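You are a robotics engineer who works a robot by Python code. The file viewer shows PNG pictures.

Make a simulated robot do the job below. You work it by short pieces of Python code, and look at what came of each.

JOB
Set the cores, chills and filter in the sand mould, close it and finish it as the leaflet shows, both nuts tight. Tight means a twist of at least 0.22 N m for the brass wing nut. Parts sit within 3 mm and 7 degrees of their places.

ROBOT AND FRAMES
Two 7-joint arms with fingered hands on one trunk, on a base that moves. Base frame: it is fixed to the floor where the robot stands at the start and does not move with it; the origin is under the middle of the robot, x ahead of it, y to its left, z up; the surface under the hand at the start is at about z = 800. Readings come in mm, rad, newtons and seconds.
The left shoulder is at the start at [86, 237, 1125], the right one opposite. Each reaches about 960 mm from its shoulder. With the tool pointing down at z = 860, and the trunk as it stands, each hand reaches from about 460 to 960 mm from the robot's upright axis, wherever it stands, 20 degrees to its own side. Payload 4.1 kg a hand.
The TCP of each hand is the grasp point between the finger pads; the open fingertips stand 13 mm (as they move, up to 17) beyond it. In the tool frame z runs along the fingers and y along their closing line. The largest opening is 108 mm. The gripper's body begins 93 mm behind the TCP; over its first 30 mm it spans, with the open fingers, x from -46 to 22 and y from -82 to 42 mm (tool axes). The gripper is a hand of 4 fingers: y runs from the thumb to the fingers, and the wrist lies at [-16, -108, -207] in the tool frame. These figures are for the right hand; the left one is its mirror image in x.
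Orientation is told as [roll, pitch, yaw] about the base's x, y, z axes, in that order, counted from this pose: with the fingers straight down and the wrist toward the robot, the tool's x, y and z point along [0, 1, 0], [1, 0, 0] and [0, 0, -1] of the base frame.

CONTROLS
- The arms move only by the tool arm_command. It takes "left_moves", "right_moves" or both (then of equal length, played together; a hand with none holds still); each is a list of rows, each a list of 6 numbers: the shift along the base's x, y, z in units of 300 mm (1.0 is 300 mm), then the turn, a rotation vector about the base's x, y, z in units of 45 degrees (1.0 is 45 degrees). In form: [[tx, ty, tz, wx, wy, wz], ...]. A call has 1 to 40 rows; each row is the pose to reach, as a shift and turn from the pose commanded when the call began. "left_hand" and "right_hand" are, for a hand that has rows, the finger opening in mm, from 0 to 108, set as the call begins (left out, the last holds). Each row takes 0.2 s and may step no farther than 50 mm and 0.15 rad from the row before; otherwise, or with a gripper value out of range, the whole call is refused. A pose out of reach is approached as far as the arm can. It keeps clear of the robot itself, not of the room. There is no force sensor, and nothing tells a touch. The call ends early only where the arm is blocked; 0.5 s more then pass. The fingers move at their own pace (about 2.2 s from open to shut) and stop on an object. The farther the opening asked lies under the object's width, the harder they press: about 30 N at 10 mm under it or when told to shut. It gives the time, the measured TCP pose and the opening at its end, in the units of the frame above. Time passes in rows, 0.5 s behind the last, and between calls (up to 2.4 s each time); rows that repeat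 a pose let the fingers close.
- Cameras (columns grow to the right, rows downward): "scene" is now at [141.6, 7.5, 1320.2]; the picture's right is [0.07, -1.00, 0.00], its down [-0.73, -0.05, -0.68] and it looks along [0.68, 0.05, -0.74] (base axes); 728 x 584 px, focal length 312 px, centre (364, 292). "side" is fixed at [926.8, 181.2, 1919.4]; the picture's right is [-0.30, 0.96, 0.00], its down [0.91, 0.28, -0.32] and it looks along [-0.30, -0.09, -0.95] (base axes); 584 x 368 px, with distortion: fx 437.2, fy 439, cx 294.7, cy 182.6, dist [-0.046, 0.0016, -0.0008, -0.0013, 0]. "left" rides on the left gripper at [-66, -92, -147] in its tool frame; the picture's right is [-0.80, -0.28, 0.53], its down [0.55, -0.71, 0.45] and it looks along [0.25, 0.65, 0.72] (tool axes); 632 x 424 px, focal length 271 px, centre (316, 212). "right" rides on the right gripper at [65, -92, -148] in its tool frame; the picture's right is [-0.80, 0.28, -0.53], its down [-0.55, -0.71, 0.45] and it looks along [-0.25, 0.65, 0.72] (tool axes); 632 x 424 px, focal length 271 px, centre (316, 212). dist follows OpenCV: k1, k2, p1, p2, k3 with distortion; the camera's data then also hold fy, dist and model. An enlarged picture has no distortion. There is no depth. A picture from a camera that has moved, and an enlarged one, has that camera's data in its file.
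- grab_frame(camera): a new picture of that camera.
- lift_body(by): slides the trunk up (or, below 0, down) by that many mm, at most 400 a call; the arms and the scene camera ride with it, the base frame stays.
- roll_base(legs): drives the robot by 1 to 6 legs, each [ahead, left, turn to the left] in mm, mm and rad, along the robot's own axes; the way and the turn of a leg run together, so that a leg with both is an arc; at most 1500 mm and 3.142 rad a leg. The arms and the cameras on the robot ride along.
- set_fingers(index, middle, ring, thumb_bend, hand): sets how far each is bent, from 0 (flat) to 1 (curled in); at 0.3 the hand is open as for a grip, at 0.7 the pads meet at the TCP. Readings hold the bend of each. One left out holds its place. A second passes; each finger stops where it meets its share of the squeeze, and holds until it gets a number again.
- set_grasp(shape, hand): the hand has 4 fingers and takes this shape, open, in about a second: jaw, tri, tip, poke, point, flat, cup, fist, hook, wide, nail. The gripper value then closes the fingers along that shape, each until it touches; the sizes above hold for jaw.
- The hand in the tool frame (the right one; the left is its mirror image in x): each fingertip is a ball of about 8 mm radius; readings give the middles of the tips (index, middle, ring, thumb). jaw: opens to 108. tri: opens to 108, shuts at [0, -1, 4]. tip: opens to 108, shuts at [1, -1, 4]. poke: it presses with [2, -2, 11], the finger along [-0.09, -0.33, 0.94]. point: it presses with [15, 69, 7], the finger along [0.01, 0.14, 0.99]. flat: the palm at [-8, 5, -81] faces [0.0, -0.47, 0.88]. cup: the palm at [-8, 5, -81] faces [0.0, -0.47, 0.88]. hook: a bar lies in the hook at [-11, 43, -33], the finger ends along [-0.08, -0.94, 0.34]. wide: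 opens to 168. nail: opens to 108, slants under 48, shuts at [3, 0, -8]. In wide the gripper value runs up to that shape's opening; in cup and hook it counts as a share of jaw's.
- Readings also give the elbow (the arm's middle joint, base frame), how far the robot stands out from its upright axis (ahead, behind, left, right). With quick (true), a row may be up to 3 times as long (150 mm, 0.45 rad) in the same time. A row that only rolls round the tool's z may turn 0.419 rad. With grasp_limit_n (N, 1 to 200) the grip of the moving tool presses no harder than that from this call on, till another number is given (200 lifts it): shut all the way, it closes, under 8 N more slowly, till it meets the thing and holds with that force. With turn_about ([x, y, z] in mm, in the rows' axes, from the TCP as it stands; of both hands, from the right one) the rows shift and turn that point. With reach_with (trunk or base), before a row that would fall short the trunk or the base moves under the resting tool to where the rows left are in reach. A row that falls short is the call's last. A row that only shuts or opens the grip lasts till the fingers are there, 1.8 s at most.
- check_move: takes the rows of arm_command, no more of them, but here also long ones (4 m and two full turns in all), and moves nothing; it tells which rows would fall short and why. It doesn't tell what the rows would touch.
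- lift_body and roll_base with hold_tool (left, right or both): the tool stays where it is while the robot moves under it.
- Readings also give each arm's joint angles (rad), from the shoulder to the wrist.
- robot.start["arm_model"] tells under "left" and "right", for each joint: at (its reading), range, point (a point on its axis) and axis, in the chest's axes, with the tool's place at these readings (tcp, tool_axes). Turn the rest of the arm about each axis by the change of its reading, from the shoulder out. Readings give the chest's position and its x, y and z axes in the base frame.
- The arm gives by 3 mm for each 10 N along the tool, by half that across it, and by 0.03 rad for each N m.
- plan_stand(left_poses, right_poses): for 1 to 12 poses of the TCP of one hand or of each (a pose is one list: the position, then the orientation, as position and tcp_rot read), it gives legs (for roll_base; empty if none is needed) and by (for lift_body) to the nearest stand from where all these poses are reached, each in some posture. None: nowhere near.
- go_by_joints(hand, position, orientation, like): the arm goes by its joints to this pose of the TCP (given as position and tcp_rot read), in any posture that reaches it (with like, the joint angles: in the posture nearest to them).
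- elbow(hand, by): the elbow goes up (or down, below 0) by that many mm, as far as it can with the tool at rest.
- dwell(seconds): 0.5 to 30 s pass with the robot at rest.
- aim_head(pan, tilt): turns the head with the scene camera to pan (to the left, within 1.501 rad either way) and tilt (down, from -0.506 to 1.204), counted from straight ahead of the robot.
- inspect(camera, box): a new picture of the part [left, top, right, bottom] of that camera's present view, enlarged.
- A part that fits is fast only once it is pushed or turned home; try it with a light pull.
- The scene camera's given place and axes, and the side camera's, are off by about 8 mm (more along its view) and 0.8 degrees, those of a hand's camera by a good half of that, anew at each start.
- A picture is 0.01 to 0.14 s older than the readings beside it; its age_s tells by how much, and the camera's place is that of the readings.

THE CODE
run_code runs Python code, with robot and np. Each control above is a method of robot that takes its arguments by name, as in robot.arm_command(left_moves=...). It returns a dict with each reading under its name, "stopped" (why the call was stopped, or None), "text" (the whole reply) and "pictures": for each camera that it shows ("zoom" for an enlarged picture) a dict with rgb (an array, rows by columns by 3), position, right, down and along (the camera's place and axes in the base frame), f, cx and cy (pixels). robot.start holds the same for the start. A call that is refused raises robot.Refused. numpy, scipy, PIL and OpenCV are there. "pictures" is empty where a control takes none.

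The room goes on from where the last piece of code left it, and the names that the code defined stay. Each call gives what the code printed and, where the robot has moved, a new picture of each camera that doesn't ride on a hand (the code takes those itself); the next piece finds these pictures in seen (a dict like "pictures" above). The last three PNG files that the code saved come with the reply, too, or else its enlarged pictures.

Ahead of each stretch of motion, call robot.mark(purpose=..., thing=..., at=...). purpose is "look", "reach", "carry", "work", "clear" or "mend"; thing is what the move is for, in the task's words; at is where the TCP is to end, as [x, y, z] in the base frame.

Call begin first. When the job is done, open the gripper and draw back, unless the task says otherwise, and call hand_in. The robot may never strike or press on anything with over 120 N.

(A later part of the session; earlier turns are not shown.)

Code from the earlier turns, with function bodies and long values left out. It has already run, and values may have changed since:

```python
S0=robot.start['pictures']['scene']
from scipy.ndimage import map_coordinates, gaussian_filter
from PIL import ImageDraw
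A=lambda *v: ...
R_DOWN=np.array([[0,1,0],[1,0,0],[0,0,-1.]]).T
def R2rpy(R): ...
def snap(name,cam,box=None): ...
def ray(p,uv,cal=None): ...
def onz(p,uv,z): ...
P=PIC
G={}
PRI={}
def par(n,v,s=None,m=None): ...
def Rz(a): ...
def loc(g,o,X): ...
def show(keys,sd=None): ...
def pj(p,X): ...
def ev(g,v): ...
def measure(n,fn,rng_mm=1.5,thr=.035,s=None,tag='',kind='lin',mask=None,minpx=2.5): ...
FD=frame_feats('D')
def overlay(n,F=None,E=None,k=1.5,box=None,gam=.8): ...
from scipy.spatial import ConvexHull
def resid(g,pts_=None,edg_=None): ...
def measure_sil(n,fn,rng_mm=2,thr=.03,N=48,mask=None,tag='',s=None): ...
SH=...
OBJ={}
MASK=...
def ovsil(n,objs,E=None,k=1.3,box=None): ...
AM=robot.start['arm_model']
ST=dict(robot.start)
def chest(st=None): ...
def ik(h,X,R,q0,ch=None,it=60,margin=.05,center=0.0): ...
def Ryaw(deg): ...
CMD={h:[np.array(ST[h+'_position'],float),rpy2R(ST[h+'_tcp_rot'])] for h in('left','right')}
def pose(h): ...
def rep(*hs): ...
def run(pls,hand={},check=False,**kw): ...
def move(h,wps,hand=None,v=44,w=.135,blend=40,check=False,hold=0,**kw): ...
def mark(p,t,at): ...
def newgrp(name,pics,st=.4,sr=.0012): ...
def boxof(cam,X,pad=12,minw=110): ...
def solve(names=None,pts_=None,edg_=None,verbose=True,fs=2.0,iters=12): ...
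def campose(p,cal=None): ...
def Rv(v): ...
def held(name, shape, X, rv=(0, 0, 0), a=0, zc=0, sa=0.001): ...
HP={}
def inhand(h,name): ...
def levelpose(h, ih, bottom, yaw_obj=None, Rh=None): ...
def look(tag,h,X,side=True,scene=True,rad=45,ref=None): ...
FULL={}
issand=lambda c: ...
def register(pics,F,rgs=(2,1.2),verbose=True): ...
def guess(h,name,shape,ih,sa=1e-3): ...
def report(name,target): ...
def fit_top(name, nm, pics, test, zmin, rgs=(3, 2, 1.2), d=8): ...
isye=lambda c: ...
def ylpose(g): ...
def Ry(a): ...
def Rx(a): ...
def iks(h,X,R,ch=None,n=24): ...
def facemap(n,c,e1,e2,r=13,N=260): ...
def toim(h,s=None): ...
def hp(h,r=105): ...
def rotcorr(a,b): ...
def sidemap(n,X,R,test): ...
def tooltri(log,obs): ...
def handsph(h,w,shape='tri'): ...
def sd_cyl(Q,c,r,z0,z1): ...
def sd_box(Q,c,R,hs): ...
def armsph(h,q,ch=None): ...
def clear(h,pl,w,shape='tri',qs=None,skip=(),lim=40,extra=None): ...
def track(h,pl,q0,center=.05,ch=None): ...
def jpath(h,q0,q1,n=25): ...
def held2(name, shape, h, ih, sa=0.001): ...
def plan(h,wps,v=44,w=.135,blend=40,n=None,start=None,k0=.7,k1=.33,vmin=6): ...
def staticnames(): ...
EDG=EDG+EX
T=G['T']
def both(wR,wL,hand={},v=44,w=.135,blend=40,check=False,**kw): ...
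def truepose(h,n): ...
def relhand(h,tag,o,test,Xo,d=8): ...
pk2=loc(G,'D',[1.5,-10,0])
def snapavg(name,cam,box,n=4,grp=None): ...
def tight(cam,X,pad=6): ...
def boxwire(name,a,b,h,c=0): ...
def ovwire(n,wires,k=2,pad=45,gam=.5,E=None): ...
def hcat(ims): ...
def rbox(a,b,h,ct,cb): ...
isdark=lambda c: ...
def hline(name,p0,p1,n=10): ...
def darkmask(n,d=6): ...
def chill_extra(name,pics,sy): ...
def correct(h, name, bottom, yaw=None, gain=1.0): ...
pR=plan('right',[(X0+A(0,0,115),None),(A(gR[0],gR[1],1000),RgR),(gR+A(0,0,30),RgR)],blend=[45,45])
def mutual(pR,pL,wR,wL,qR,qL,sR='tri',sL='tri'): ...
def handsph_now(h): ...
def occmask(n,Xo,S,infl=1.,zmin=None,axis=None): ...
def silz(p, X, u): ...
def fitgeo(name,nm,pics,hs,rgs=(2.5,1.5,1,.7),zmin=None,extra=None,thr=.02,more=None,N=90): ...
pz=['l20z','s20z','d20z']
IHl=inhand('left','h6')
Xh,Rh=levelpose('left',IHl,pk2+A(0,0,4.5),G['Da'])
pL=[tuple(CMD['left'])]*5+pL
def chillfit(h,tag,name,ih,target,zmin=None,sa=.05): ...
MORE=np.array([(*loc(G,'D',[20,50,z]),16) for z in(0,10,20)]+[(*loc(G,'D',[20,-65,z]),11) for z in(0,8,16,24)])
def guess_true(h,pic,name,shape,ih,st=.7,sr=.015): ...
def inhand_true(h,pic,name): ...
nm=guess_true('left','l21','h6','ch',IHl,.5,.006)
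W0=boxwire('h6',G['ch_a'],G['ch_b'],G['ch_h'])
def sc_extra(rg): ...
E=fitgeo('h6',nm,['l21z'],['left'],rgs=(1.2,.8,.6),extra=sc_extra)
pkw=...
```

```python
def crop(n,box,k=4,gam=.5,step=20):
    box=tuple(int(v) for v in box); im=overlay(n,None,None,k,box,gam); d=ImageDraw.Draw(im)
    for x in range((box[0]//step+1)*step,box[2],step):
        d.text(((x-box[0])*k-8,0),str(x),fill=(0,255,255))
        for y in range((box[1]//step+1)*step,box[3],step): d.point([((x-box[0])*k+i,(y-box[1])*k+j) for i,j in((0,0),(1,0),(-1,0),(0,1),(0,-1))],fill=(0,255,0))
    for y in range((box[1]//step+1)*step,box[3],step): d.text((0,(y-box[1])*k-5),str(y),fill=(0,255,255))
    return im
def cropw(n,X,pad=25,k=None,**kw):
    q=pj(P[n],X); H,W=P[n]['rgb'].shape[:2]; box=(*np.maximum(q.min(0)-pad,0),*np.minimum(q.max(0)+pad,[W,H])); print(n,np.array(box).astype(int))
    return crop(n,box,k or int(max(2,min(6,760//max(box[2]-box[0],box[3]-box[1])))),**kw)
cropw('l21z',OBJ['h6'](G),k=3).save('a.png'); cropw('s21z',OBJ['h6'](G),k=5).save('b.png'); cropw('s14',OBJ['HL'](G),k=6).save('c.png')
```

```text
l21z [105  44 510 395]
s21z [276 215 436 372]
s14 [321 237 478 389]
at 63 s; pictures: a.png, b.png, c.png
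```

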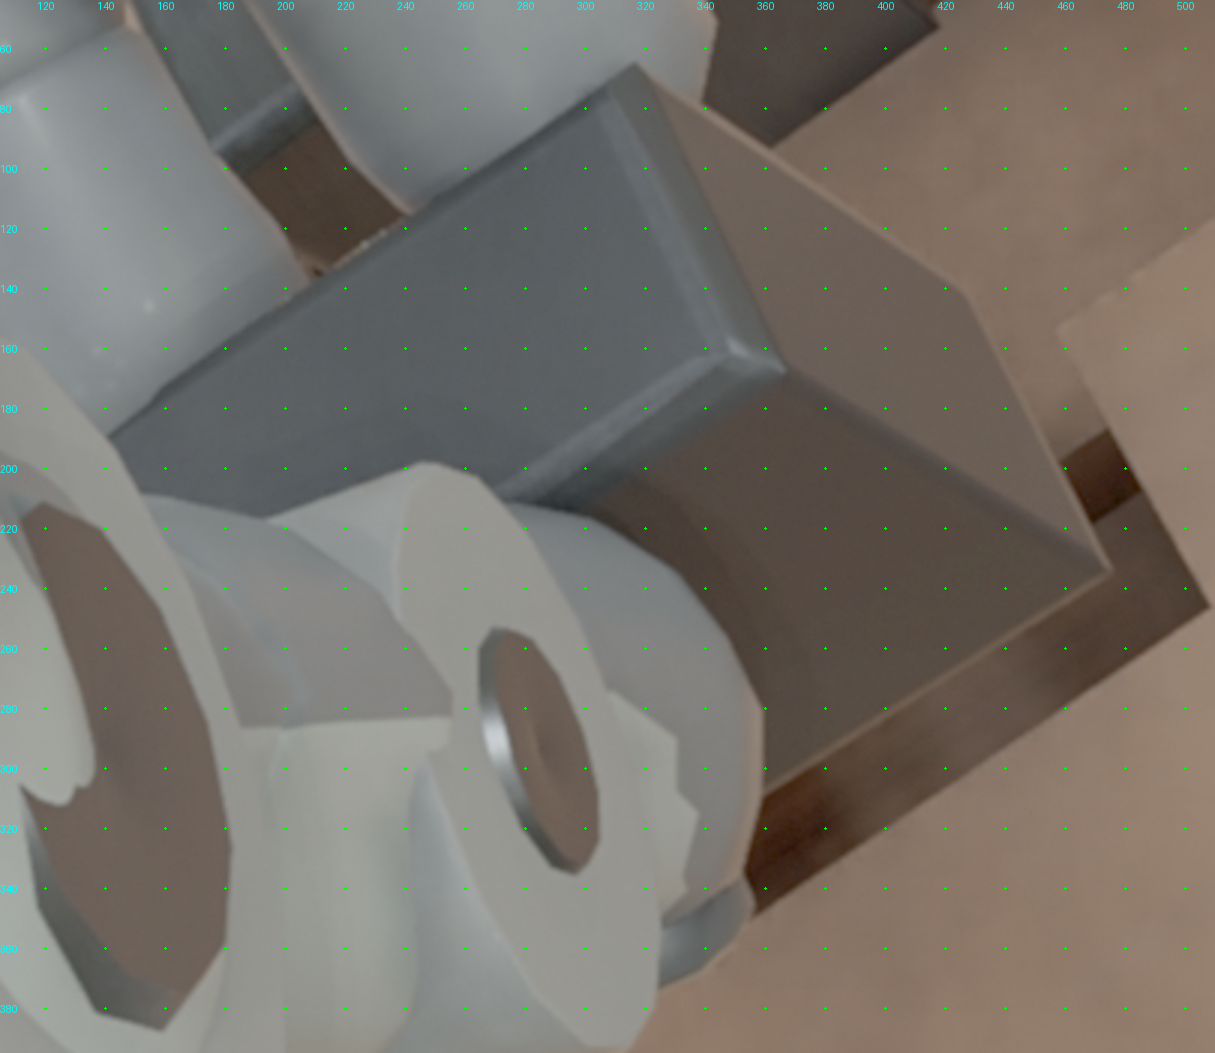

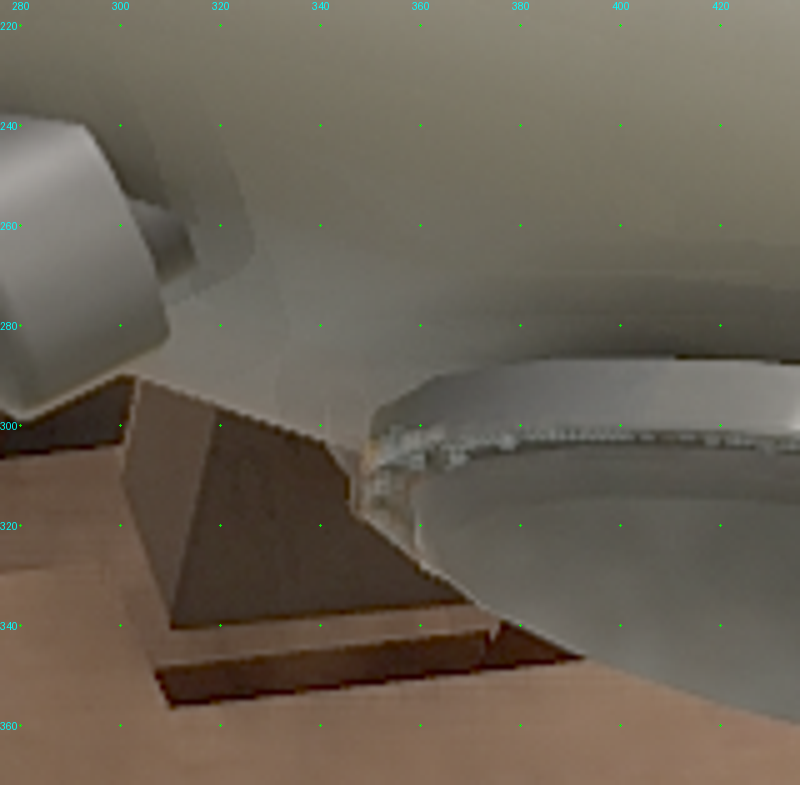

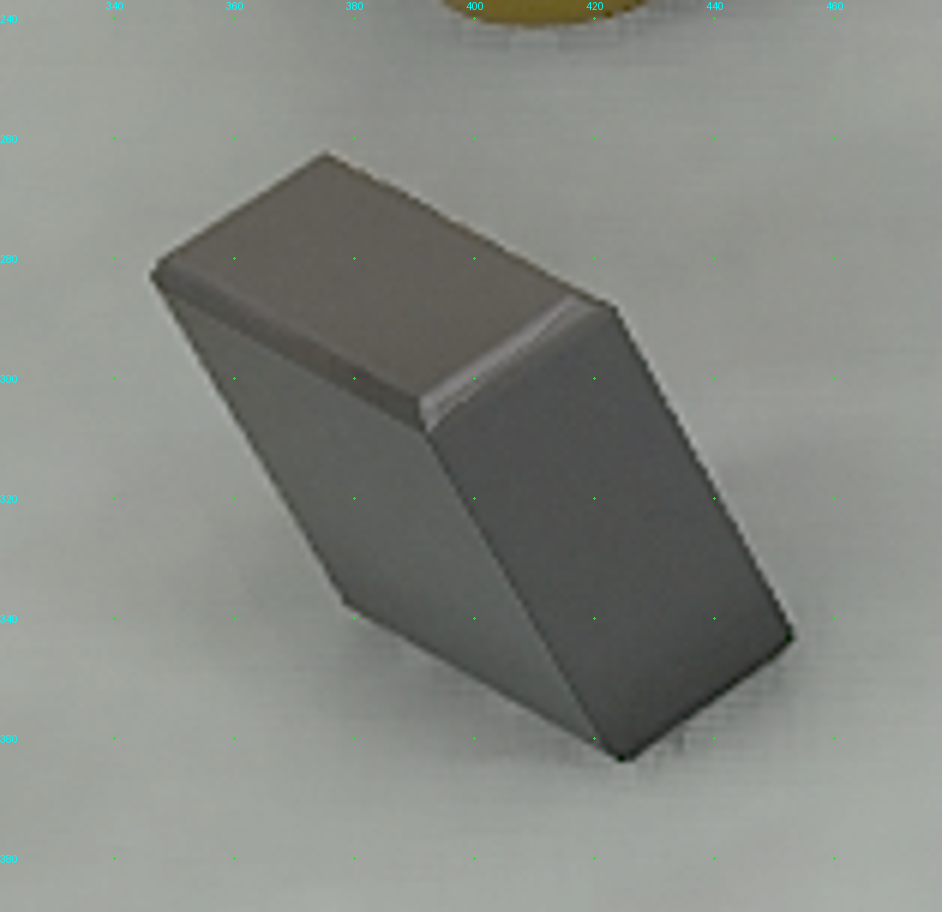

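```python
def hpt(name,p):
    def f(g):
        X,R,zc=HP[name](g); return X+R@(A(*[ev(g,v) for v in p])-A(0,0,zc))
    return f
def onedge(n,name,p0,p1,uv,s=1.):
    f0,f1=hpt(name,p0),hpt(name,p1); q0,q1=pj(P[n],f0(G)),pj(P[n],f1(G)); t=(q1-q0)/np.linalg.norm(q1-q0); k=np.dot(A(*uv)-q0,t)/np.linalg.norm(q1-q0)
    return dict(pic=n,fn=lambda g:(f0(g)*(1-k)+f1(g)*k)[None],idx=np.array([0]),uv=A(*uv)[None],n=A(-t[1],t[0])[None],s=s)
nm=guess_true('left','l21','h6','ch',IHl,2,.05); par('cbz',1.5,.7)
PT=[('l21z',A(317,65),hpt('h6',(7,-14,30.5)),2.5),('l21z',A(367,168),hpt('h6',(-7,-14,30.5)),2),('l21z',A(426.5,141.5),hpt('h6',(7,-14,'cbz')),1.2),('l21z',A(475.5,234),hpt('h6',(-7,-14,'cbz')),1.2),
    ('s21z',A(310,340.5),hpt('h6',(-7,14,'cbz')),.6),('s21z',A(300.3,310),hpt('h6',(7,14,'cbz')),1.)]
for it in range(3):
    E=[onedge('l21z','h6',(-7,-14,'cbz'),(-7,14,'cbz'),(360,309),1.2),onedge('s21z','h6',(-7,-14,'cbz'),(-7,14,'cbz'),(370,335.3),.6),onedge('s21z','h6',(-7,14,2),(-7,14,30),(319,297),.8),onedge('l21z','h6',(6.3,-14,31.3),(6.3,14,31.3),(160,172),3)]
    sd=solve(nm+['cbz'],PT,E,fs=5)
print(resid(G,PT,E).round(1)); show(nm+['cbz'],sd); report('h6',pk2); print(inhand_true('left','l21','h6'))
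```

```text
it 2 n 16 rms 0.66 med 0.28
it 0 n 16 rms 0.65 med 0.25
it 0 n 16 rms 0.65 med 0.24
[ 0.1 -0.3 -0.4 -0.1  0.1 -1.3 -0.1  1.4  0.1  0.1 -1.   0.6  0.2  0.2  1.  -0.3]
h6x=610.98±0.24, h6y=-117.07±0.15, h6z=904.32±0.46, h6u=-0.00±0.0074, h6v=-0.03±0.0094, h6a=0.1770±0.0062, cbz=1.85±0.46
bottom-target [0.67 0.81 4.14] tilt° [-0.16 -1.63] yaw-Da° -2.28
(array([-1.014, -2.319,  3.029]), array([[ 0.034,  0.999, -0.   ],
       [ 0.999, -0.034, -0.021],
       [-0.021,  0.   , -1.   ]]), 26.5)
at 63 s; pictures: none, as the robot has not moved
```

```python
par('ch_cb',1.7,.05)
IHl=inhand_true('left','l21','h6')
move('left',[correct('left','h6',pk2+A(0,0,1.2),G['Da'],.85)],v=5,w=.04); rep('left')
pics=look('22','left',pk2+A(0,0,10)); register(pics,FD); nm=guess_true('left','l22','h6','ch',IHl); b=report('h6',pk2)
for n in('l22','s22'): snapavg(n+'z',P[n]['cam'],tight(P[n]['cam'],OBJ['h6'](G)),3,grp=P[n]['grp'])
def boxwire(name,a,b,h,c=0):
    X,R,zc=HP[name](G); V=np.array([(sx*a,sy*b,z-zc) for sx in(-1,1) for sy in(-1,1) for z in(c,h-c)])@R.T+X
    return [V[[i,j]] for i in range(8) for j in range(i) if bin(i^j).count('1')==1]
hcat([ovwire(n,boxwire('h6',7,14,32,1.7)+pkw) for n in('l22z','s22z')]).save('a.png')
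```

```text
t=64.3 left pos [ 613.7 -116.3  906.1] rpy° [-0.23  0.86 10.03] err [-1.218 -0.219  1.38 ] [-0.13  0.11  0.03] w 9.4 
   q [1.471, 0.33, -1.351, 1.791, 0.864, -1.717, 1.894] tips [[-10.0, 10.1, 3.7], [9.3, 9.1, 4.0], [26.9, -4.8, -70.7], [-0.1, -15.9, 3.4]] chest [5.9, -1.9, 1121.1]
l22 reg 196 0.28 [-0.1   0.74  1.18] [ 0.02 -0.06 -0.05]
s22 reg 225 0.22 [-0.09 -0.29  0.17] [-0.04  0.01 -0.05]
bottom-target [0.88 1.09 1.89] tilt° [-0.12 -0.44] yaw-Da° -0.38
at 64 s; pictures: scene, side, a.png
```

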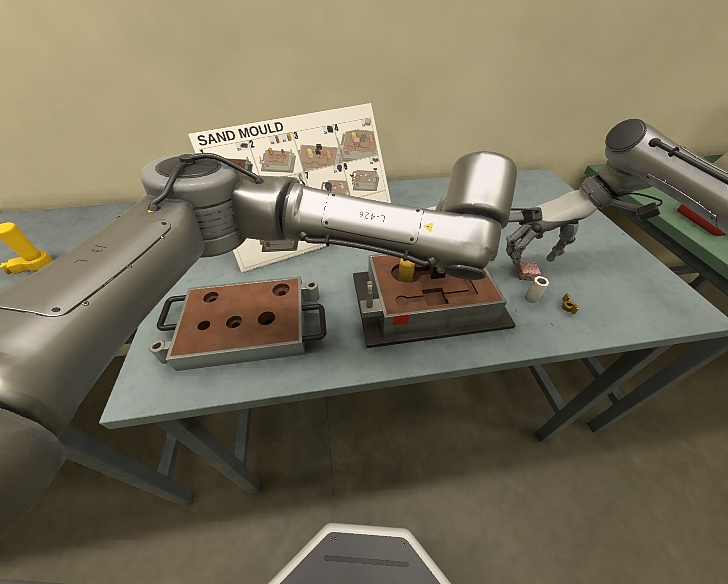

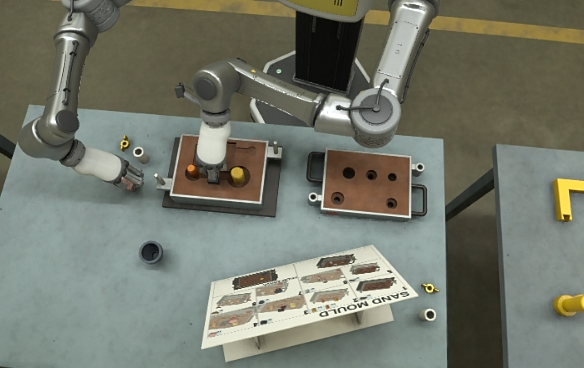

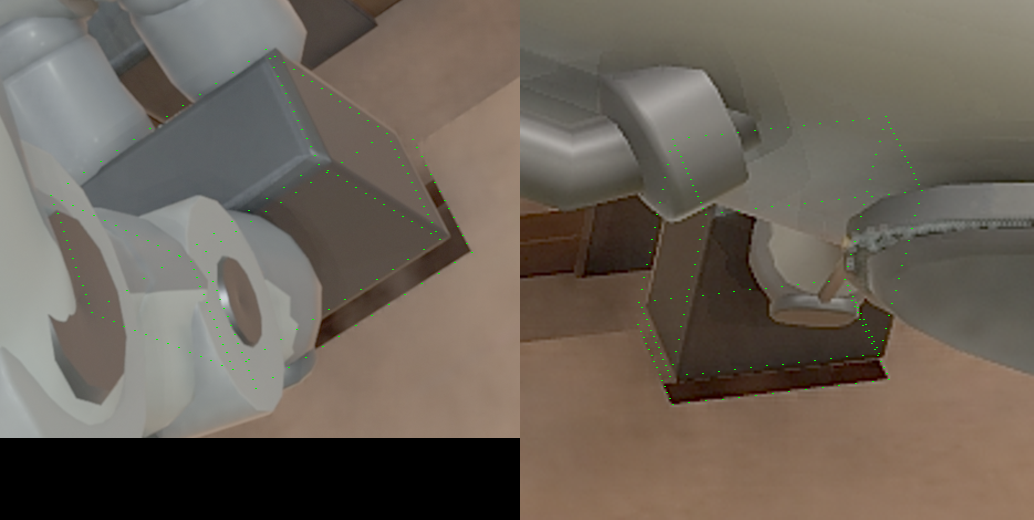

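```python
FULL['right']=snap('r23f','right'); snap('r23','right',boxof('right',OBJ['FI'](G),25,100)); newgrp('gr23',['r23','r23f'],.7,.0015)
nm=['FIx','FIy','FIa']+[f'gr23:{i}' for i in range(6)]
Efi=[e for e in EDG if e['tag']=='FI' or (e['pic']=='r13' and e['tag']=='')]
S=handsph_now('right')
for rg in(2,1.2):
    e=measure_sil('r23',OBJ['FI'],rg,mask=occmask('r23',A(G['FIx'],G['FIy'],T+12),S),N=80); sd=solve(nm,[],Efi+[e])
show(nm,sd); ovsil('r23',[OBJ['FI']],[e],k=1.1).save('b.png')
RgR=Ryaw(np.degrees(G['FIa'])+90); gR=A(G['FIx'],G['FIy'],T+24-5)-RgR@A(-.4,-2.5,3.6)
eR=truepose('right','r23')[0]-CMD['right'][0]; print(eR)
X0,R0_=CMD['left']; d=A(-.8,-.7,0)
pL=[(X0+d+A(0,0,-z),R0_) for z in(.7,3,6.5,10.5,14,16.8,18.2)]
pR=plan('right',[(gR-.6*eR,RgR)],n=len(pL),v=12)
run({'left':pL,'right':pR}); rep('left','right')
pics=look('24','left',pk2+A(0,0,10)); register(pics,FD); nm=guess_true('left','l24','h6','ch',IHl); b=report('h6',pk2-A(0,0,19))
for n in('l24','s24'): snapavg(n+'z',P[n]['cam'],tight(P[n]['cam'],OBJ['h6'](G)),3,grp=P[n]['grp'])
hcat([ovwire(n,boxwire('h6',7,14,32,1.7)+pkw) for n in('l24z','s24z')]).save('a.png')
```

```text
it 11 n 156 rms 1.86 med 1.23
it 11 n 161 rms 1.68 med 1.18
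FIx=701.92±0.075, FIy=-344.57±0.069, FIa=0.0185±0.0026, gr23:0=-0.28±0.32, gr23:1=-1.88±0.34, gr23:2=-0.96±0.5, gr23:3=0.00±0.0013, gr23:4=-0.00±0.0014, gr23:5=0.00±0.0015
[-1.405  1.264  1.253]
t=66.2 left pos [ 613.4 -116.7  887. ] rpy° [-0.17  0.57 10.14] err [-0.718  0.081  0.48 ] [-0.02 -0.16  0.14] w 9.7 
   q [1.449, 0.323, -1.372, 1.787, 0.836, -1.707, 1.901] tips [[-10.0, 10.1, 3.7], [9.2, 8.9, 3.1], [26.9, -4.8, -70.7], [-0.1, -15.9, 3.4]] chest [5.8, -1.2, 1118.4]
t=66.2 right pos [ 701.1 -341.8  824.1] rpy° [ 0.    0.11 90.81] err [-1.212  1.036  0.186] [-0.11 -0.   -0.24] w 60.2 
   q [1.077, 0.983, -0.918, 1.182, 1.984, -1.386, -1.271] tips [[9.8, 38.1, 4.2], [-9.6, 38.6, 3.7], [-26.7, -8.3, -60.2], [-3.8, -38.6, 3.3]] chest [5.8, -1.2, 1118.4]
l24 reg 192 0.33 [ 0.75 -0.23  0.04] [-0.   -0.01 -0.03]
s24 reg 203 0.23 [-0.07 -0.23  0.21] [-0.03  0.01 -0.04]
bottom-target [ 0.6  -0.89  2.49] tilt° [-0.04 -0.66] yaw-Da° -0.29
at 66 s; pictures: scene, side, b.png, a.png
```

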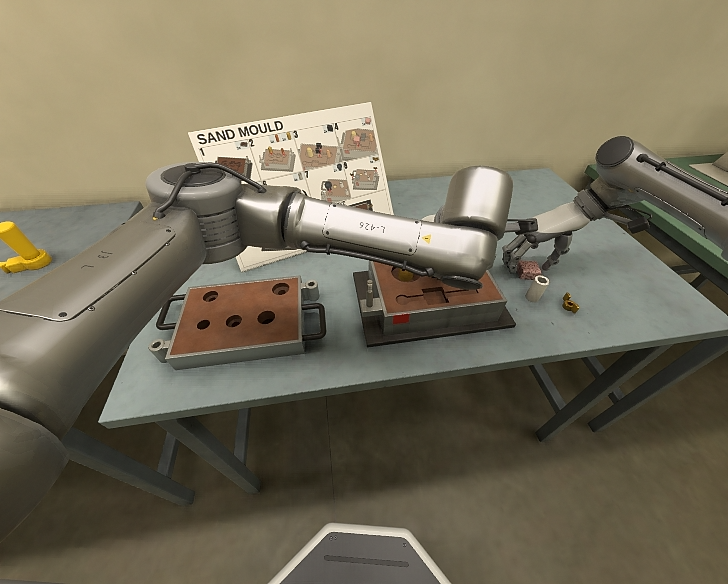

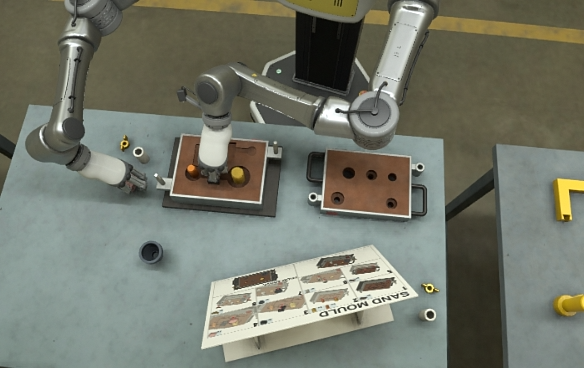

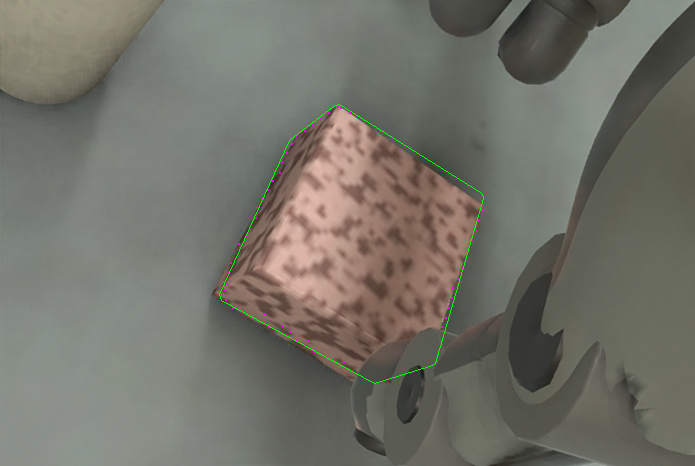

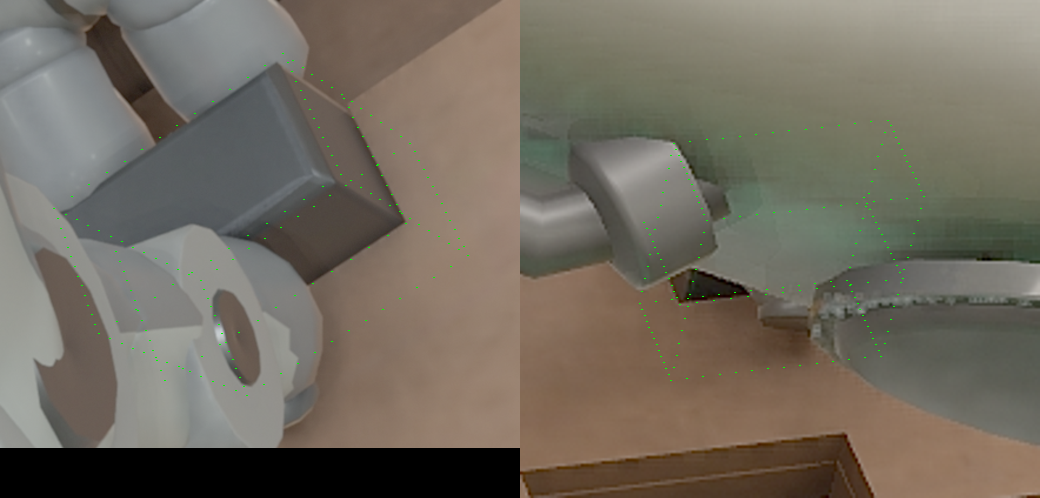

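```python
SH['fi']=lambda g:rbox(g['fi_a'],g['fi_a'],g['fi_h'],g['fi_c'],g['fi_c'])
par('fi_c',1.5,.5); par('fi_h',23,2); par('fi_a',20,.3)
FULL['right']=snap('r25f','right'); snap('r25','right',boxof('right',OBJ['FI'](G),25,100)); newgrp('gr25',['r25','r25f'],.8,.0015)
FULL['scene']=snap('s25f','scene'); snap('s25','scene',tight('scene',OBJ['FI'](G)))
ispink=lambda c:c[0]>1.1*c[1]
def pinkchan(n):
    p=P[n]; im=p['rgb'].astype(float)+8; c=np.clip(np.log(im[...,0]/im[...,1]),-.1,.14)*5; p['_lin']=np.stack([gaussian_filter(c,.8)]*3,-1)
FP=['r23','r25','r13','r1b','s_R','d_R','s25']
for n in FP: P[n+'_p']={k:v for k,v in P[n].items() if k!='_lin'}; pinkchan(n+'_p')
nm=['FIx','FIy','FIa','fi_a','fi_h','fi_c']+[f'gr2{j}:{i}' for i in range(6) for j in(3,5)]
S=handsph_now('right'); Xf=A(G['FIx'],G['FIy'],T+12)
MK={'r23':lambda q:not(q[0]>310 and q[1]>285),'r25':occmask('r25',Xf,S),'r13':lambda q:q[1]>330,'r1b':MASK[('FI','r1b')],'s_R':MASK[('FI','s_R')],'d_R':None,'s25':occmask('s25',Xf,S)}
for rg in(2.5,1.5,1):
    E=[e for n in FP for e in [measure_sil(n+'_p',OBJ['FI'],rg,mask=MK[n],N=80)] if e]; sd=solve(nm,[],E)
show(nm[:6],sd)
X,R=truepose('right','r25'); print('grip point in tool',R.T@(A(G['FIx'],G['FIy'],T+G['fi_h']-5)-X))
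hcat([ovsil(n+'_p',[OBJ['FI']],E,k=.9) for n in('r23','r25')]).save('a.png'); ovsil('s25_p',[OBJ['FI']],E).save('b.png')
```

```text
it 4 n 403 rms 1.48 med 1.07
it 4 n 396 rms 1.55 med 1.2
it 5 n 346 rms 1.52 med 1.16
FIx=701.85±0.071, FIy=-344.58±0.054, FIa=0.0260±0.0034, fi_a=19.65±0.042, fi_h=24.07±0.13, fi_c=1.12±0.16
grip point in tool [-1.034 -3.484  3.46 ]
at 66 s; pictures: a.png, b.png
```

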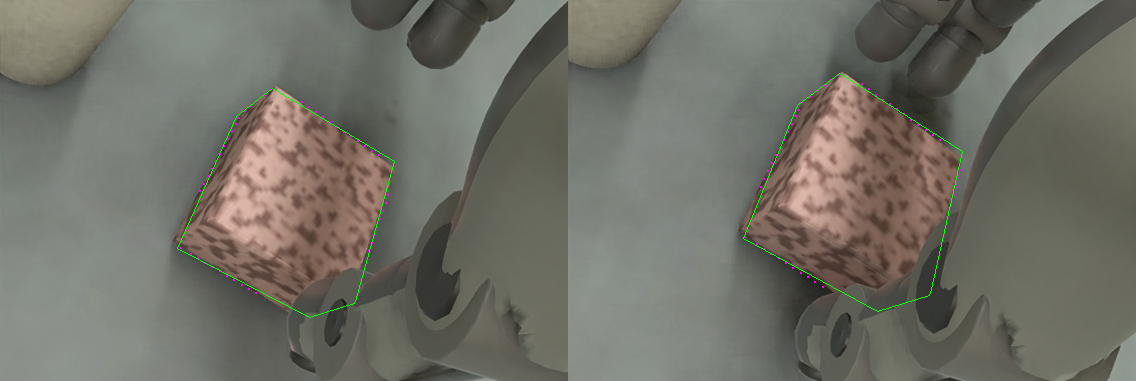

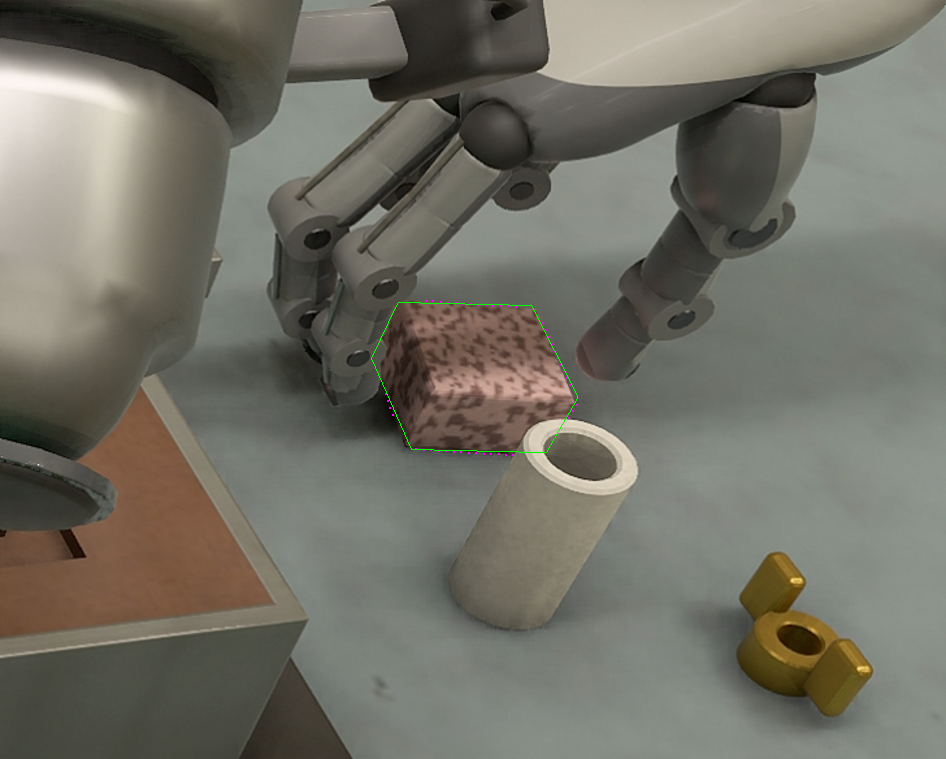

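```python
cropw('r25',OBJ['FI'](G),k=3,gam=.7).save('a.png'); cropw('s25',OBJ['FI'](G),k=4,gam=.7).save('b.png'); cropw('d_R',OBJ['FI'](G),k=7,gam=.8,step=10,pad=15).save('c.png')
```

```text
r25 [169  57 463 371]
s25 [260 207 469 372]
d_R [220 201 323 295]
at 66 s; pictures: a.png, b.png, c.png
```

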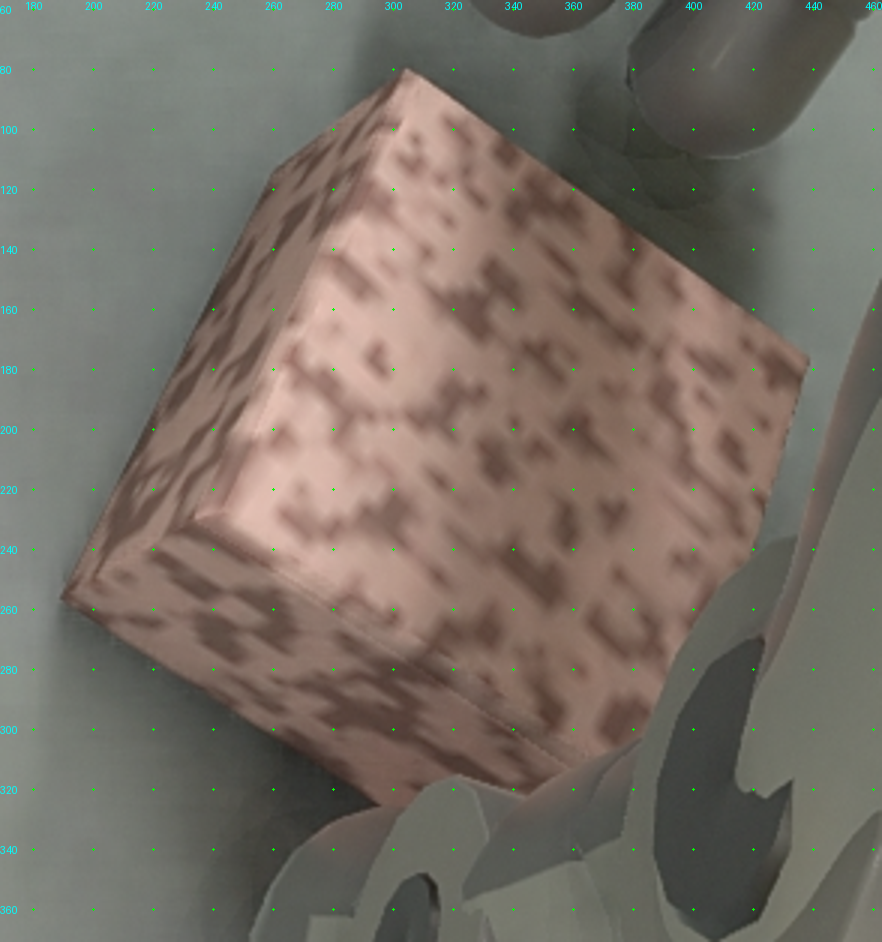

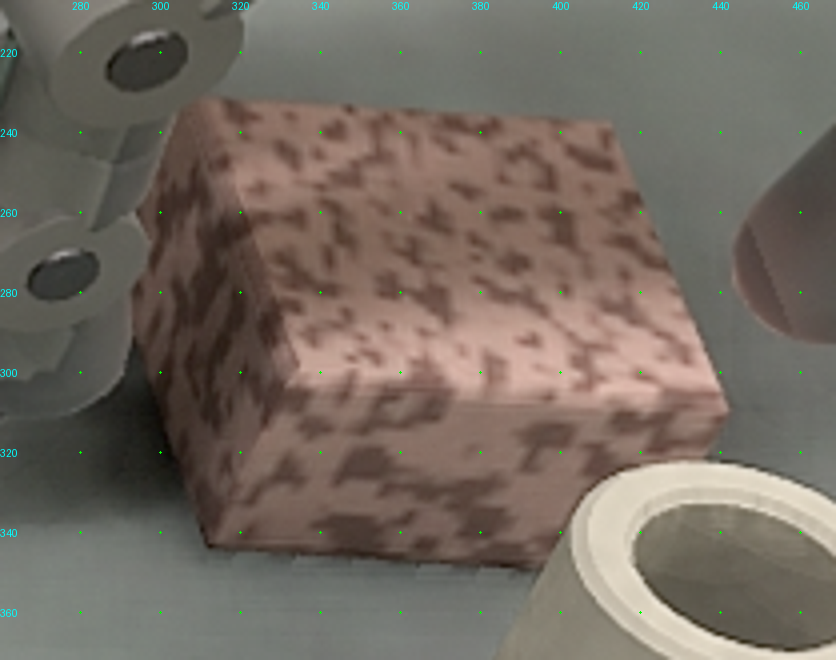

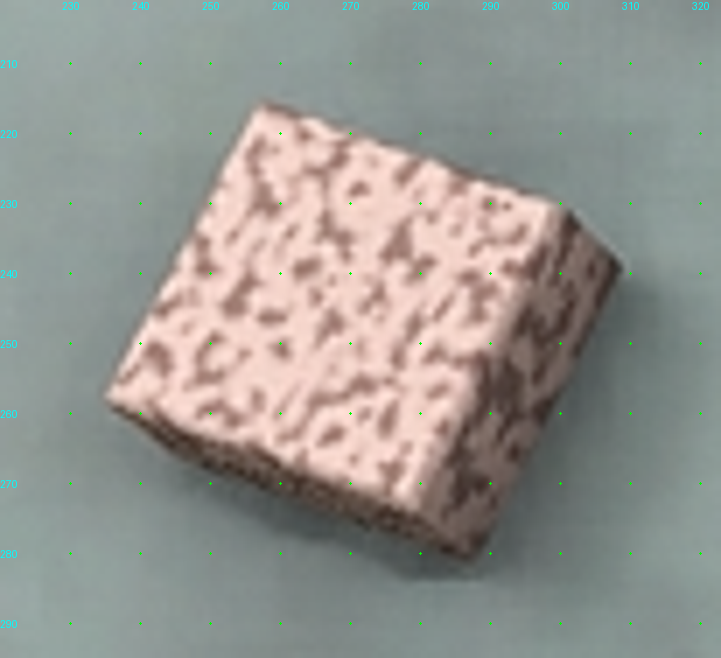

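```python
par('fi_c',1.7,.3); par('fi_h',23,2); par('fi_a',20,.3)
def fpt(sx,sy,top): return lambda g:A(g['FIx'],g['FIy'],g['T'])+Rz(g['FIa'])@A(sx*g['fi_a'],sy*g['fi_a'],g['fi_h']-g['fi_c'] if top else g['fi_c'])
PT=[('r25',A(*uv),fpt(*k),1.5) for uv,k in(((304,80),(-1,1,1)),((438,177),(1,1,1)),((234,229),(-1,-1,1)),((190,256),(-1,-1,0)),((260,115),(-1,1,0)))]
PT+=[('s25',A(*uv),fpt(*k),1.) for uv,k in(((305,232),(1,1,1)),((413,238.5),(1,-1,1)),((442,309),(-1,-1,1)),((334,305),(-1,1,1)),((311.5,343.5),(-1,1,0)))]
PT+=[('d_R',A(*uv),fpt(*k),.7) for uv,k in(((257,215.5),(-1,-1,1)),((301,230),(-1,1,1)),((235,258),(1,-1,1)),((309,239),(-1,1,0)),((288,281),(1,1,0)))]
newgrp('gs25',['s25'],.4,.0008)
nm=['FIx','FIy','FIa','fi_a','fi_h','fi_c']+[f'g{j}25:{i}' for i in range(6) for j in'rs']
sd=solve(nm,PT,[],fs=5); show(nm[:6],sd); print(resid(G,PT,[]).round(1))
X,R=truepose('right','r25'); print('grip point in tool',R.T@(A(G['FIx'],G['FIy'],T+G['fi_h']-5)-X),np.degrees(G['FIa'])+90-np.degrees(R2rpy(R)[2]))
```

```text
it 2 n 30 rms 0.68 med 0.43
FIx=701.52±0.25, FIy=-344.63±0.28, FIa=-0.0330±0.0042, fi_a=19.90±0.093, fi_h=24.00±0.57, fi_c=1.56±0.27
[-0.1 -0.1  0.2 -0.9  0.4  0.8 -0.2  0.3 -0.2 -0.7  1.4  0.7 -0.6  0.4  0.5  0.9 -1.7 -1.7  0.5 -0.4  0.  -0.5 -0.4  0.4  0.1  0.2  0.1 -0.5 -0.1  0.5]
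grip point in tool [-0.619 -3.491  3.731] -2.739069838504733
at 66 s; pictures: none, as the robot has not moved
```

```python
mark('reach','filter',CMD['right'][0])
XL,RL_=CMD['left']; XR,RR_=CMD['right']
aL=(XL+RL_@A(0,-1.5,0),RL_); aR=(XR+RR_@A(0,-.7,0),Rz(np.radians(-2.6))@RR_)
run({'left':[aL]*5,'right':[aR]*5},{'left':19,'right':0},grasp_limit_n=12); rep('left','right')
snapavg('l26z','left',tight('left',OBJ['h6'](G)),2); snap('r26','right',boxof('right',OBJ['FI'](G),25,100))
hcat([overlay('l26z',k=1,gam=.6),overlay('r26',k=1)]).save('a.png')
```

```text
t=67.7 left pos [ 611.8 -117.4  888.9] rpy° [-0.17  0.69 10.14] err [-0.84  -0.358  2.361] [-0.04 -0.05  0.14] w 17.2 
   q [1.454, 0.325, -1.381, 1.792, 0.841, -1.7, 1.911] tips [[-10.5, 15.0, 4.6], [8.5, 14.1, 4.8], [26.9, -4.8, -70.7], [0.4, -18.6, 2.8]] chest [5.0, -2.3, 1120.3]
t=67.7 right pos [ 702.3 -343.8  824.5] rpy° [ 0.06  0.11 88.46] err [-0.025 -0.264  0.586] [-0.11  0.06  0.01] w 33.5 
   q [1.068, 0.99, -0.918, 1.19, 1.981, -1.36, -1.237] tips [[9.3, 24.4, 4.7], [-8.8, 23.9, 3.5], [-26.4, -7.1, -61.7], [-1.6, -27.2, 2.2]] chest [5.0, -2.3, 1120.3]
at 68 s; pictures: scene, side, a.png
```

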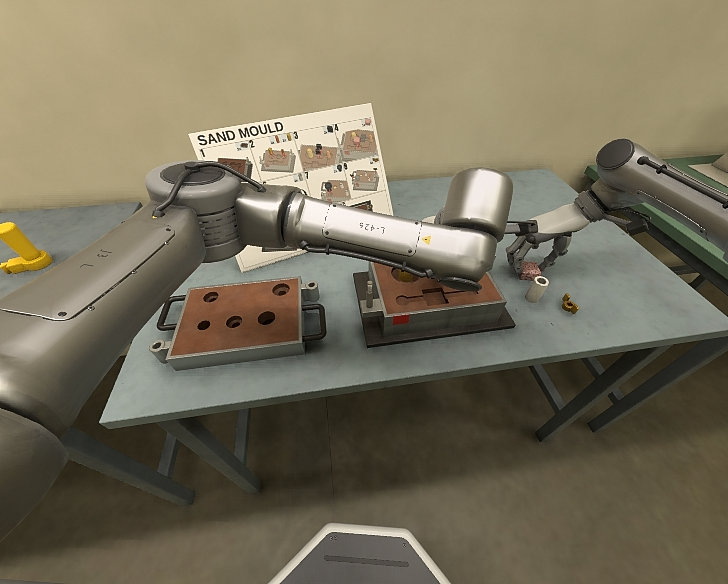

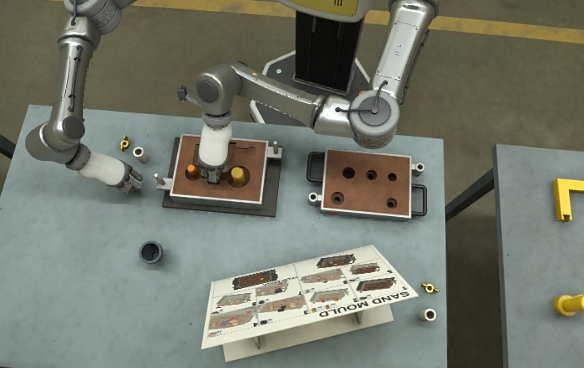

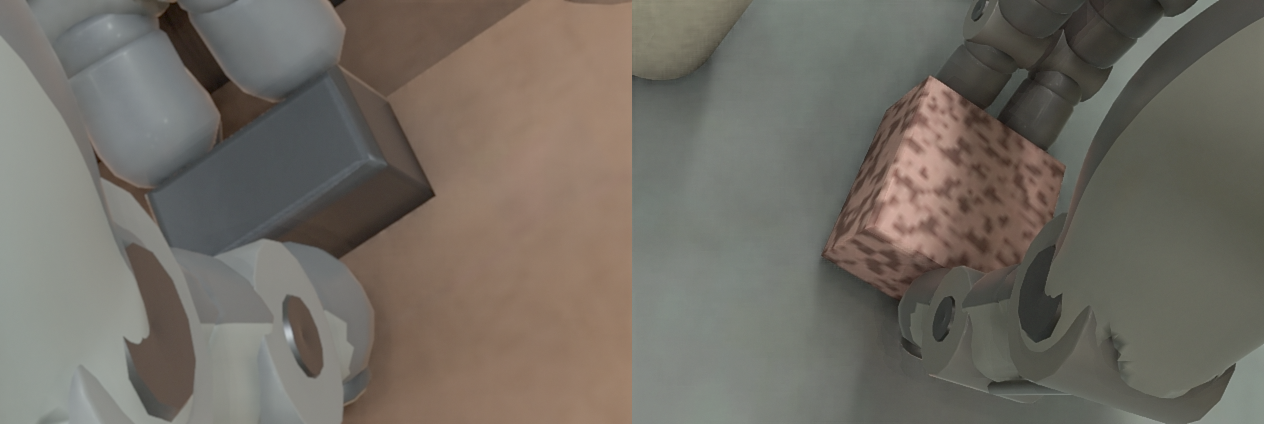

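```python
def tube(n,fn,m=10,t0=.15,t1=.85):
    # the two outline lines of a straight rod in picture n; fn(g)->(p0,p1,r) in world
    c,_=campose(P[n]); p0,p1,r=fn(G); ax=(p1-p0)/np.linalg.norm(p1-p0); v=c-p0; v-=ax*(v@ax); D=np.linalg.norm(v); v/=D; s=np.cross(ax,v); t=np.linspace(t0,t1,m)[:,None]; out=[]
    for sg in(1,-1):
        def f(g,sg=sg):
            p0,p1,r=fn(g); return p0*(1-t)+p1*t+r*(sg*s*np.sqrt(1-(r/D)**2)+v*r/D)
        out.append(f)
    return out
for n,v in dict(hy=155,hz=-14,hx0=-4,hx1=68,hr=5).items(): par(n,v,5)
def hfeat(n,o='C',sides=(1,-1)):
    F={}
    for sg in sides:
        for k,fn in dict(bar=lambda g,sg=sg:(loc(g,o,[sg*g['hx0'],sg*g['hy'],g['hz']]),loc(g,o,[sg*g['hx1'],sg*g['hy'],g['hz']]),g['hr']),
                     a=lambda g,sg=sg:(loc(g,o,[sg*g['hx0'],sg*124,g['hz']]),loc(g,o,[sg*g['hx0'],sg*(g['hy']-7),g['hz']]),g['hr']),
                     b=lambda g,sg=sg:(loc(g,o,[sg*g['hx1'],sg*124,g['hz']]),loc(g,o,[sg*g['hx1'],sg*(g['hy']-7),g['hz']]),g['hr'])).items():
            for j,f in enumerate(tube(n,fn,10 if k=='bar' else 5,.22,.78)): F[f'h{k}{sg}{j}']=f
    return F
snap('d27','side',[290,130,450,235])
for rg in(4,3,2,1.2):
    E=[e for n in('s_cope','d27','l_cope','r_cope','l14f') for t,f in hfeat(n).items() for e in [measure(n,f,rng_mm=rg,tag=t)] if e]
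    sd=solve(['hy','hz','hx0','hx1','hr'],[],E)
show(['hy','hz','hx0','hx1','hr'],sd)
overlay('s_cope',hfeat('s_cope'),E,k=1.2).save('a.png'); overlay('d27',hfeat('d27'),E,k=1.4).save('b.png')
for uv in((106,423),(728,338),(143,205),(553,170),(380,383)): print('table',onz(dict(S0,cam='scene'),uv,T))
for uv in((139,202),(0,440),(0,212)): print('table2',onz(dict(S0,cam='scene'),uv,T))
```

```text
it 3 n 260 rms 2.78 med 0.22
it 1 n 264 rms 0.96 med 0.22
it 1 n 265 rms 0.49 med 0.22
it 0 n 266 rms 0.49 med 0.22
hy=154.90±0.035, hz=-11.76±0.062, hx0=-4.95±0.048, hx1=69.90±0.048, hr=5.66±0.022
table [312.015 426.516 802.065]
table [ 542.66  -682.995  802.065]
table [937.634 715.67  802.065]
table [1241.696 -589.107  802.065]
table [407.173  -8.183 802.065]
table2 [953.175 736.894 802.065]
table2 [277.3   573.492 802.065]
table2 [ 876.039 1111.666  802.065]
at 68 s; pictures: a.png, b.png
```

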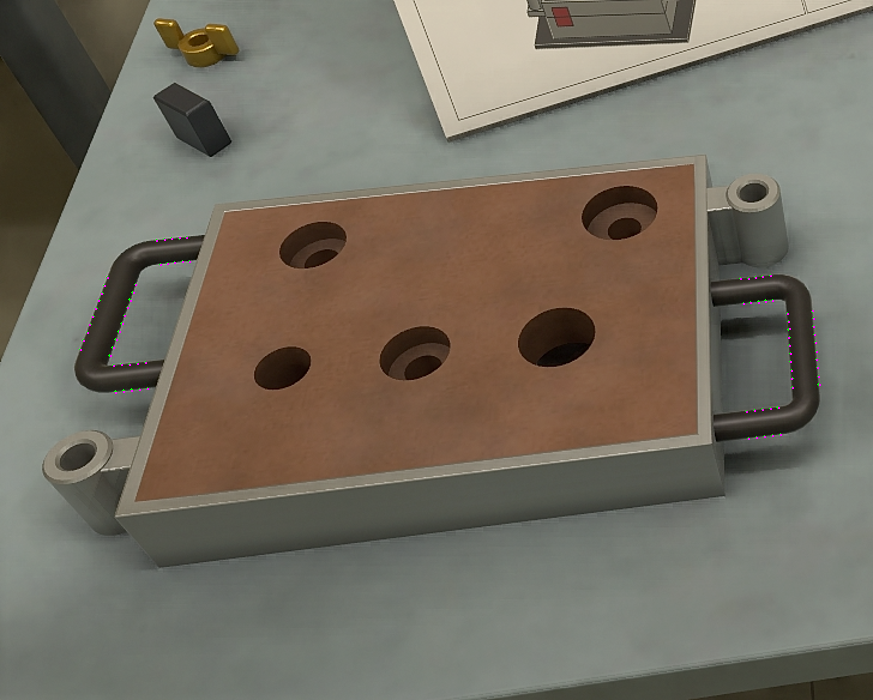

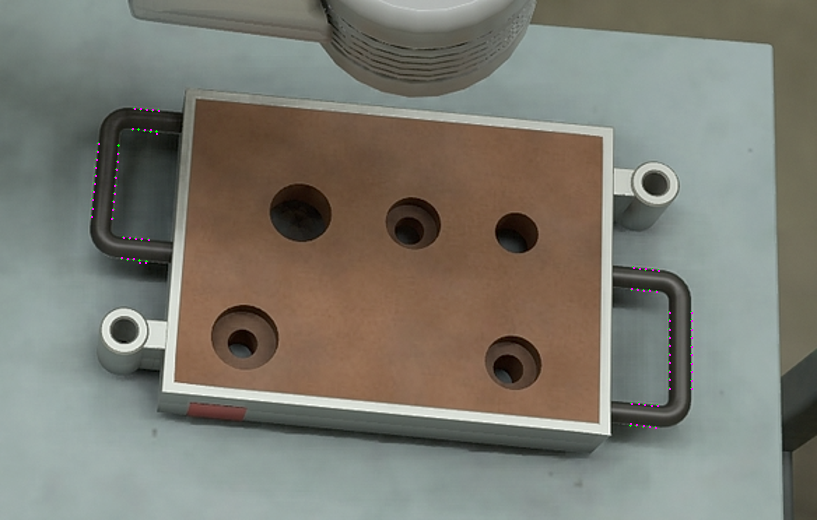

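```python
def hgrip(h,cp,sg,thumb,lean=0,bar=A(0,-2.5,1.5),xo=32.5):
    # cp=(centre of top face, yaw); returns tool pose on handle sg
    c,a=cp; yaw=np.degrees(a)+(-90*sg if thumb=='out' else 90*sg); R=Ryaw(yaw)@Rx(np.radians(lean))
    return c+Rz(a)@A(sg*xo,sg*155,-12)-R@bar,R
Cz=G['Cz']; cp0=(A(G['Cx'],G['Cy'],Cz),G['Ca']); cpE=(loc(G,'D',[0,0,40]),G['Da'])
def torso(Q,ch):
    c,C=ch; return (sd_box(Q[:,:3],c+A(0,0,-150),C,A(135,150,330))-Q[:,3]).min()
def seedik(h,X,R,ch):
    best=None
    for q0 in([1.2,.9,-1.0,1.7,1.1,-1.2,.5],[1.2,.9,-1.0,1.3,1.9,-1.4,-1.0],[1.2,.9,-1.0,2.1,.3,-1.5,2.0]):
        q,e=ik(h,X,R,q0,ch,center=.15,it=50); rg=np.array(AM[h]['range']); m=np.minimum(q-rg[:,0],rg[:,1]-q).min()
        if e<1.5 and q[5]<0 and(best is None or m>best[0]): best=(m,q)
    return best
def evalstage(cps,opt,ch):
    res={}; PL={}; QS={}
    for h,(sg,th,ln) in opt.items():
        PL[h]=[hgrip(h,cp,sg,th,ln) for cp in cps]; b=seedik(h,*PL[h][0],ch)
        if b is None: return h+' start fails'
        qs,es=track(h,PL[h],b[1],center=.1,ch=ch); QS[h]=qs
        if es.max()>2: return h+f' fails at {np.argmax(es>2)}'
        rg=np.array(AM[h]['range']); mg=np.minimum(qs-rg[:,0],rg[:,1]-qs); S=handsph(h,12)
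        tc=min(torso(np.vstack([np.c_[S[:,:3]@R.T+X,S[:,3]],armsph(h,q,ch)[[0,1,2,3,4,5,9]]]),ch) for (X,R),q in zip(PL[h],qs))
        res[h]=(round(float(mg.min()),2),int(mg.min(0).argmin())+1,round(float(abs(qs[:,5]).min()),2),int(tc))
    mu=[]
    for i in range(len(cps)):
        S=[np.vstack([np.c_[handsph(h,12)[:,:3]@PL[h][i][1].T+PL[h][i][0],handsph(h,12)[:,3]],armsph(h,QS[h][i],ch)]) for h in PL]
        mu.append((np.linalg.norm(S[0][:,None,:3]-S[1][None,:,:3],axis=2)-S[0][:,None,3]-S[1][None,:,3]).min())
    res['mut']=int(min(mu)); return res
def cpinterp(a,b,n=7,lift=(30,30)):
    return [(a[0]*(1-t)+b[0]*t+A(0,0,(lift[0]*(1-t)+lift[1]*t)*(0<t<1)),a[1]*(1-t)+b[1]*t) for t in np.linspace(0,1,n)]
c,C=chest(); mid=loc(G,'D',[-12,255,0]); mid[2]=Cz; print(mid)
for bx,by,bz in((0,0,0),(-70,0,0),(-70,80,0),(0,0,120)):
    ch=(c+A(bx,by,bz),C); print('base',bx,by,bz)
    for d,nm_ in((-1,'CW'),(1,'CCW')):
        cpM=(mid,G['Ca']+d*np.pi/2); s1=cpinterp(cp0,cpM); s2=cpinterp(cpM,(cpE[0],G['Ca']+d*np.pi),lift=(120,100))
        t1=('in','out') if d<0 else ('out','in'); t2=('out','in') if d<0 else ('in','out')
        print('  ',nm_,'1',evalstage(s1,{'left':(-1,t1[0],0),'right':(1,t1[1],0)},ch),' 2',evalstage(s2,{'left':(1,t2[0],0),'right':(-1,t2[1],0)},ch))
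```

```text
[540.876 137.936 841.735]
base 0 0 0
   CW 1 {'left': (0.08, 7, 1.27, 299), 'right': (0.1, 4, 1.06, 66), 'mut': 80}  2 left start fails
   CCW 1 left fails at 3  2 right fails at 1
base -70 0 0
   CW 1 {'left': (0.19, 7, 1.18, 365), 'right': (0.25, 4, 0.99, 126), 'mut': 80}  2 left start fails
   CCW 1 left fails at 4  2 {'left': (0.22, 7, 1.26, 330), 'right': (0.07, 4, 0.74, 126), 'mut': 80}
base -70 80 0
   CW 1 left start fails  2 left start fails
   CCW 1 left fails at 3  2 right fails at 1
base 0 0 120
   CW 1 {'left': (0.15, 7, 1.22, 300), 'right': (0.29, 4, 0.93, 59), 'mut': 81}  2 left fails at 1
   CCW 1 left fails at 4  2 right fails at 1
at 68 s; pictures: none, as the robot has not moved
```

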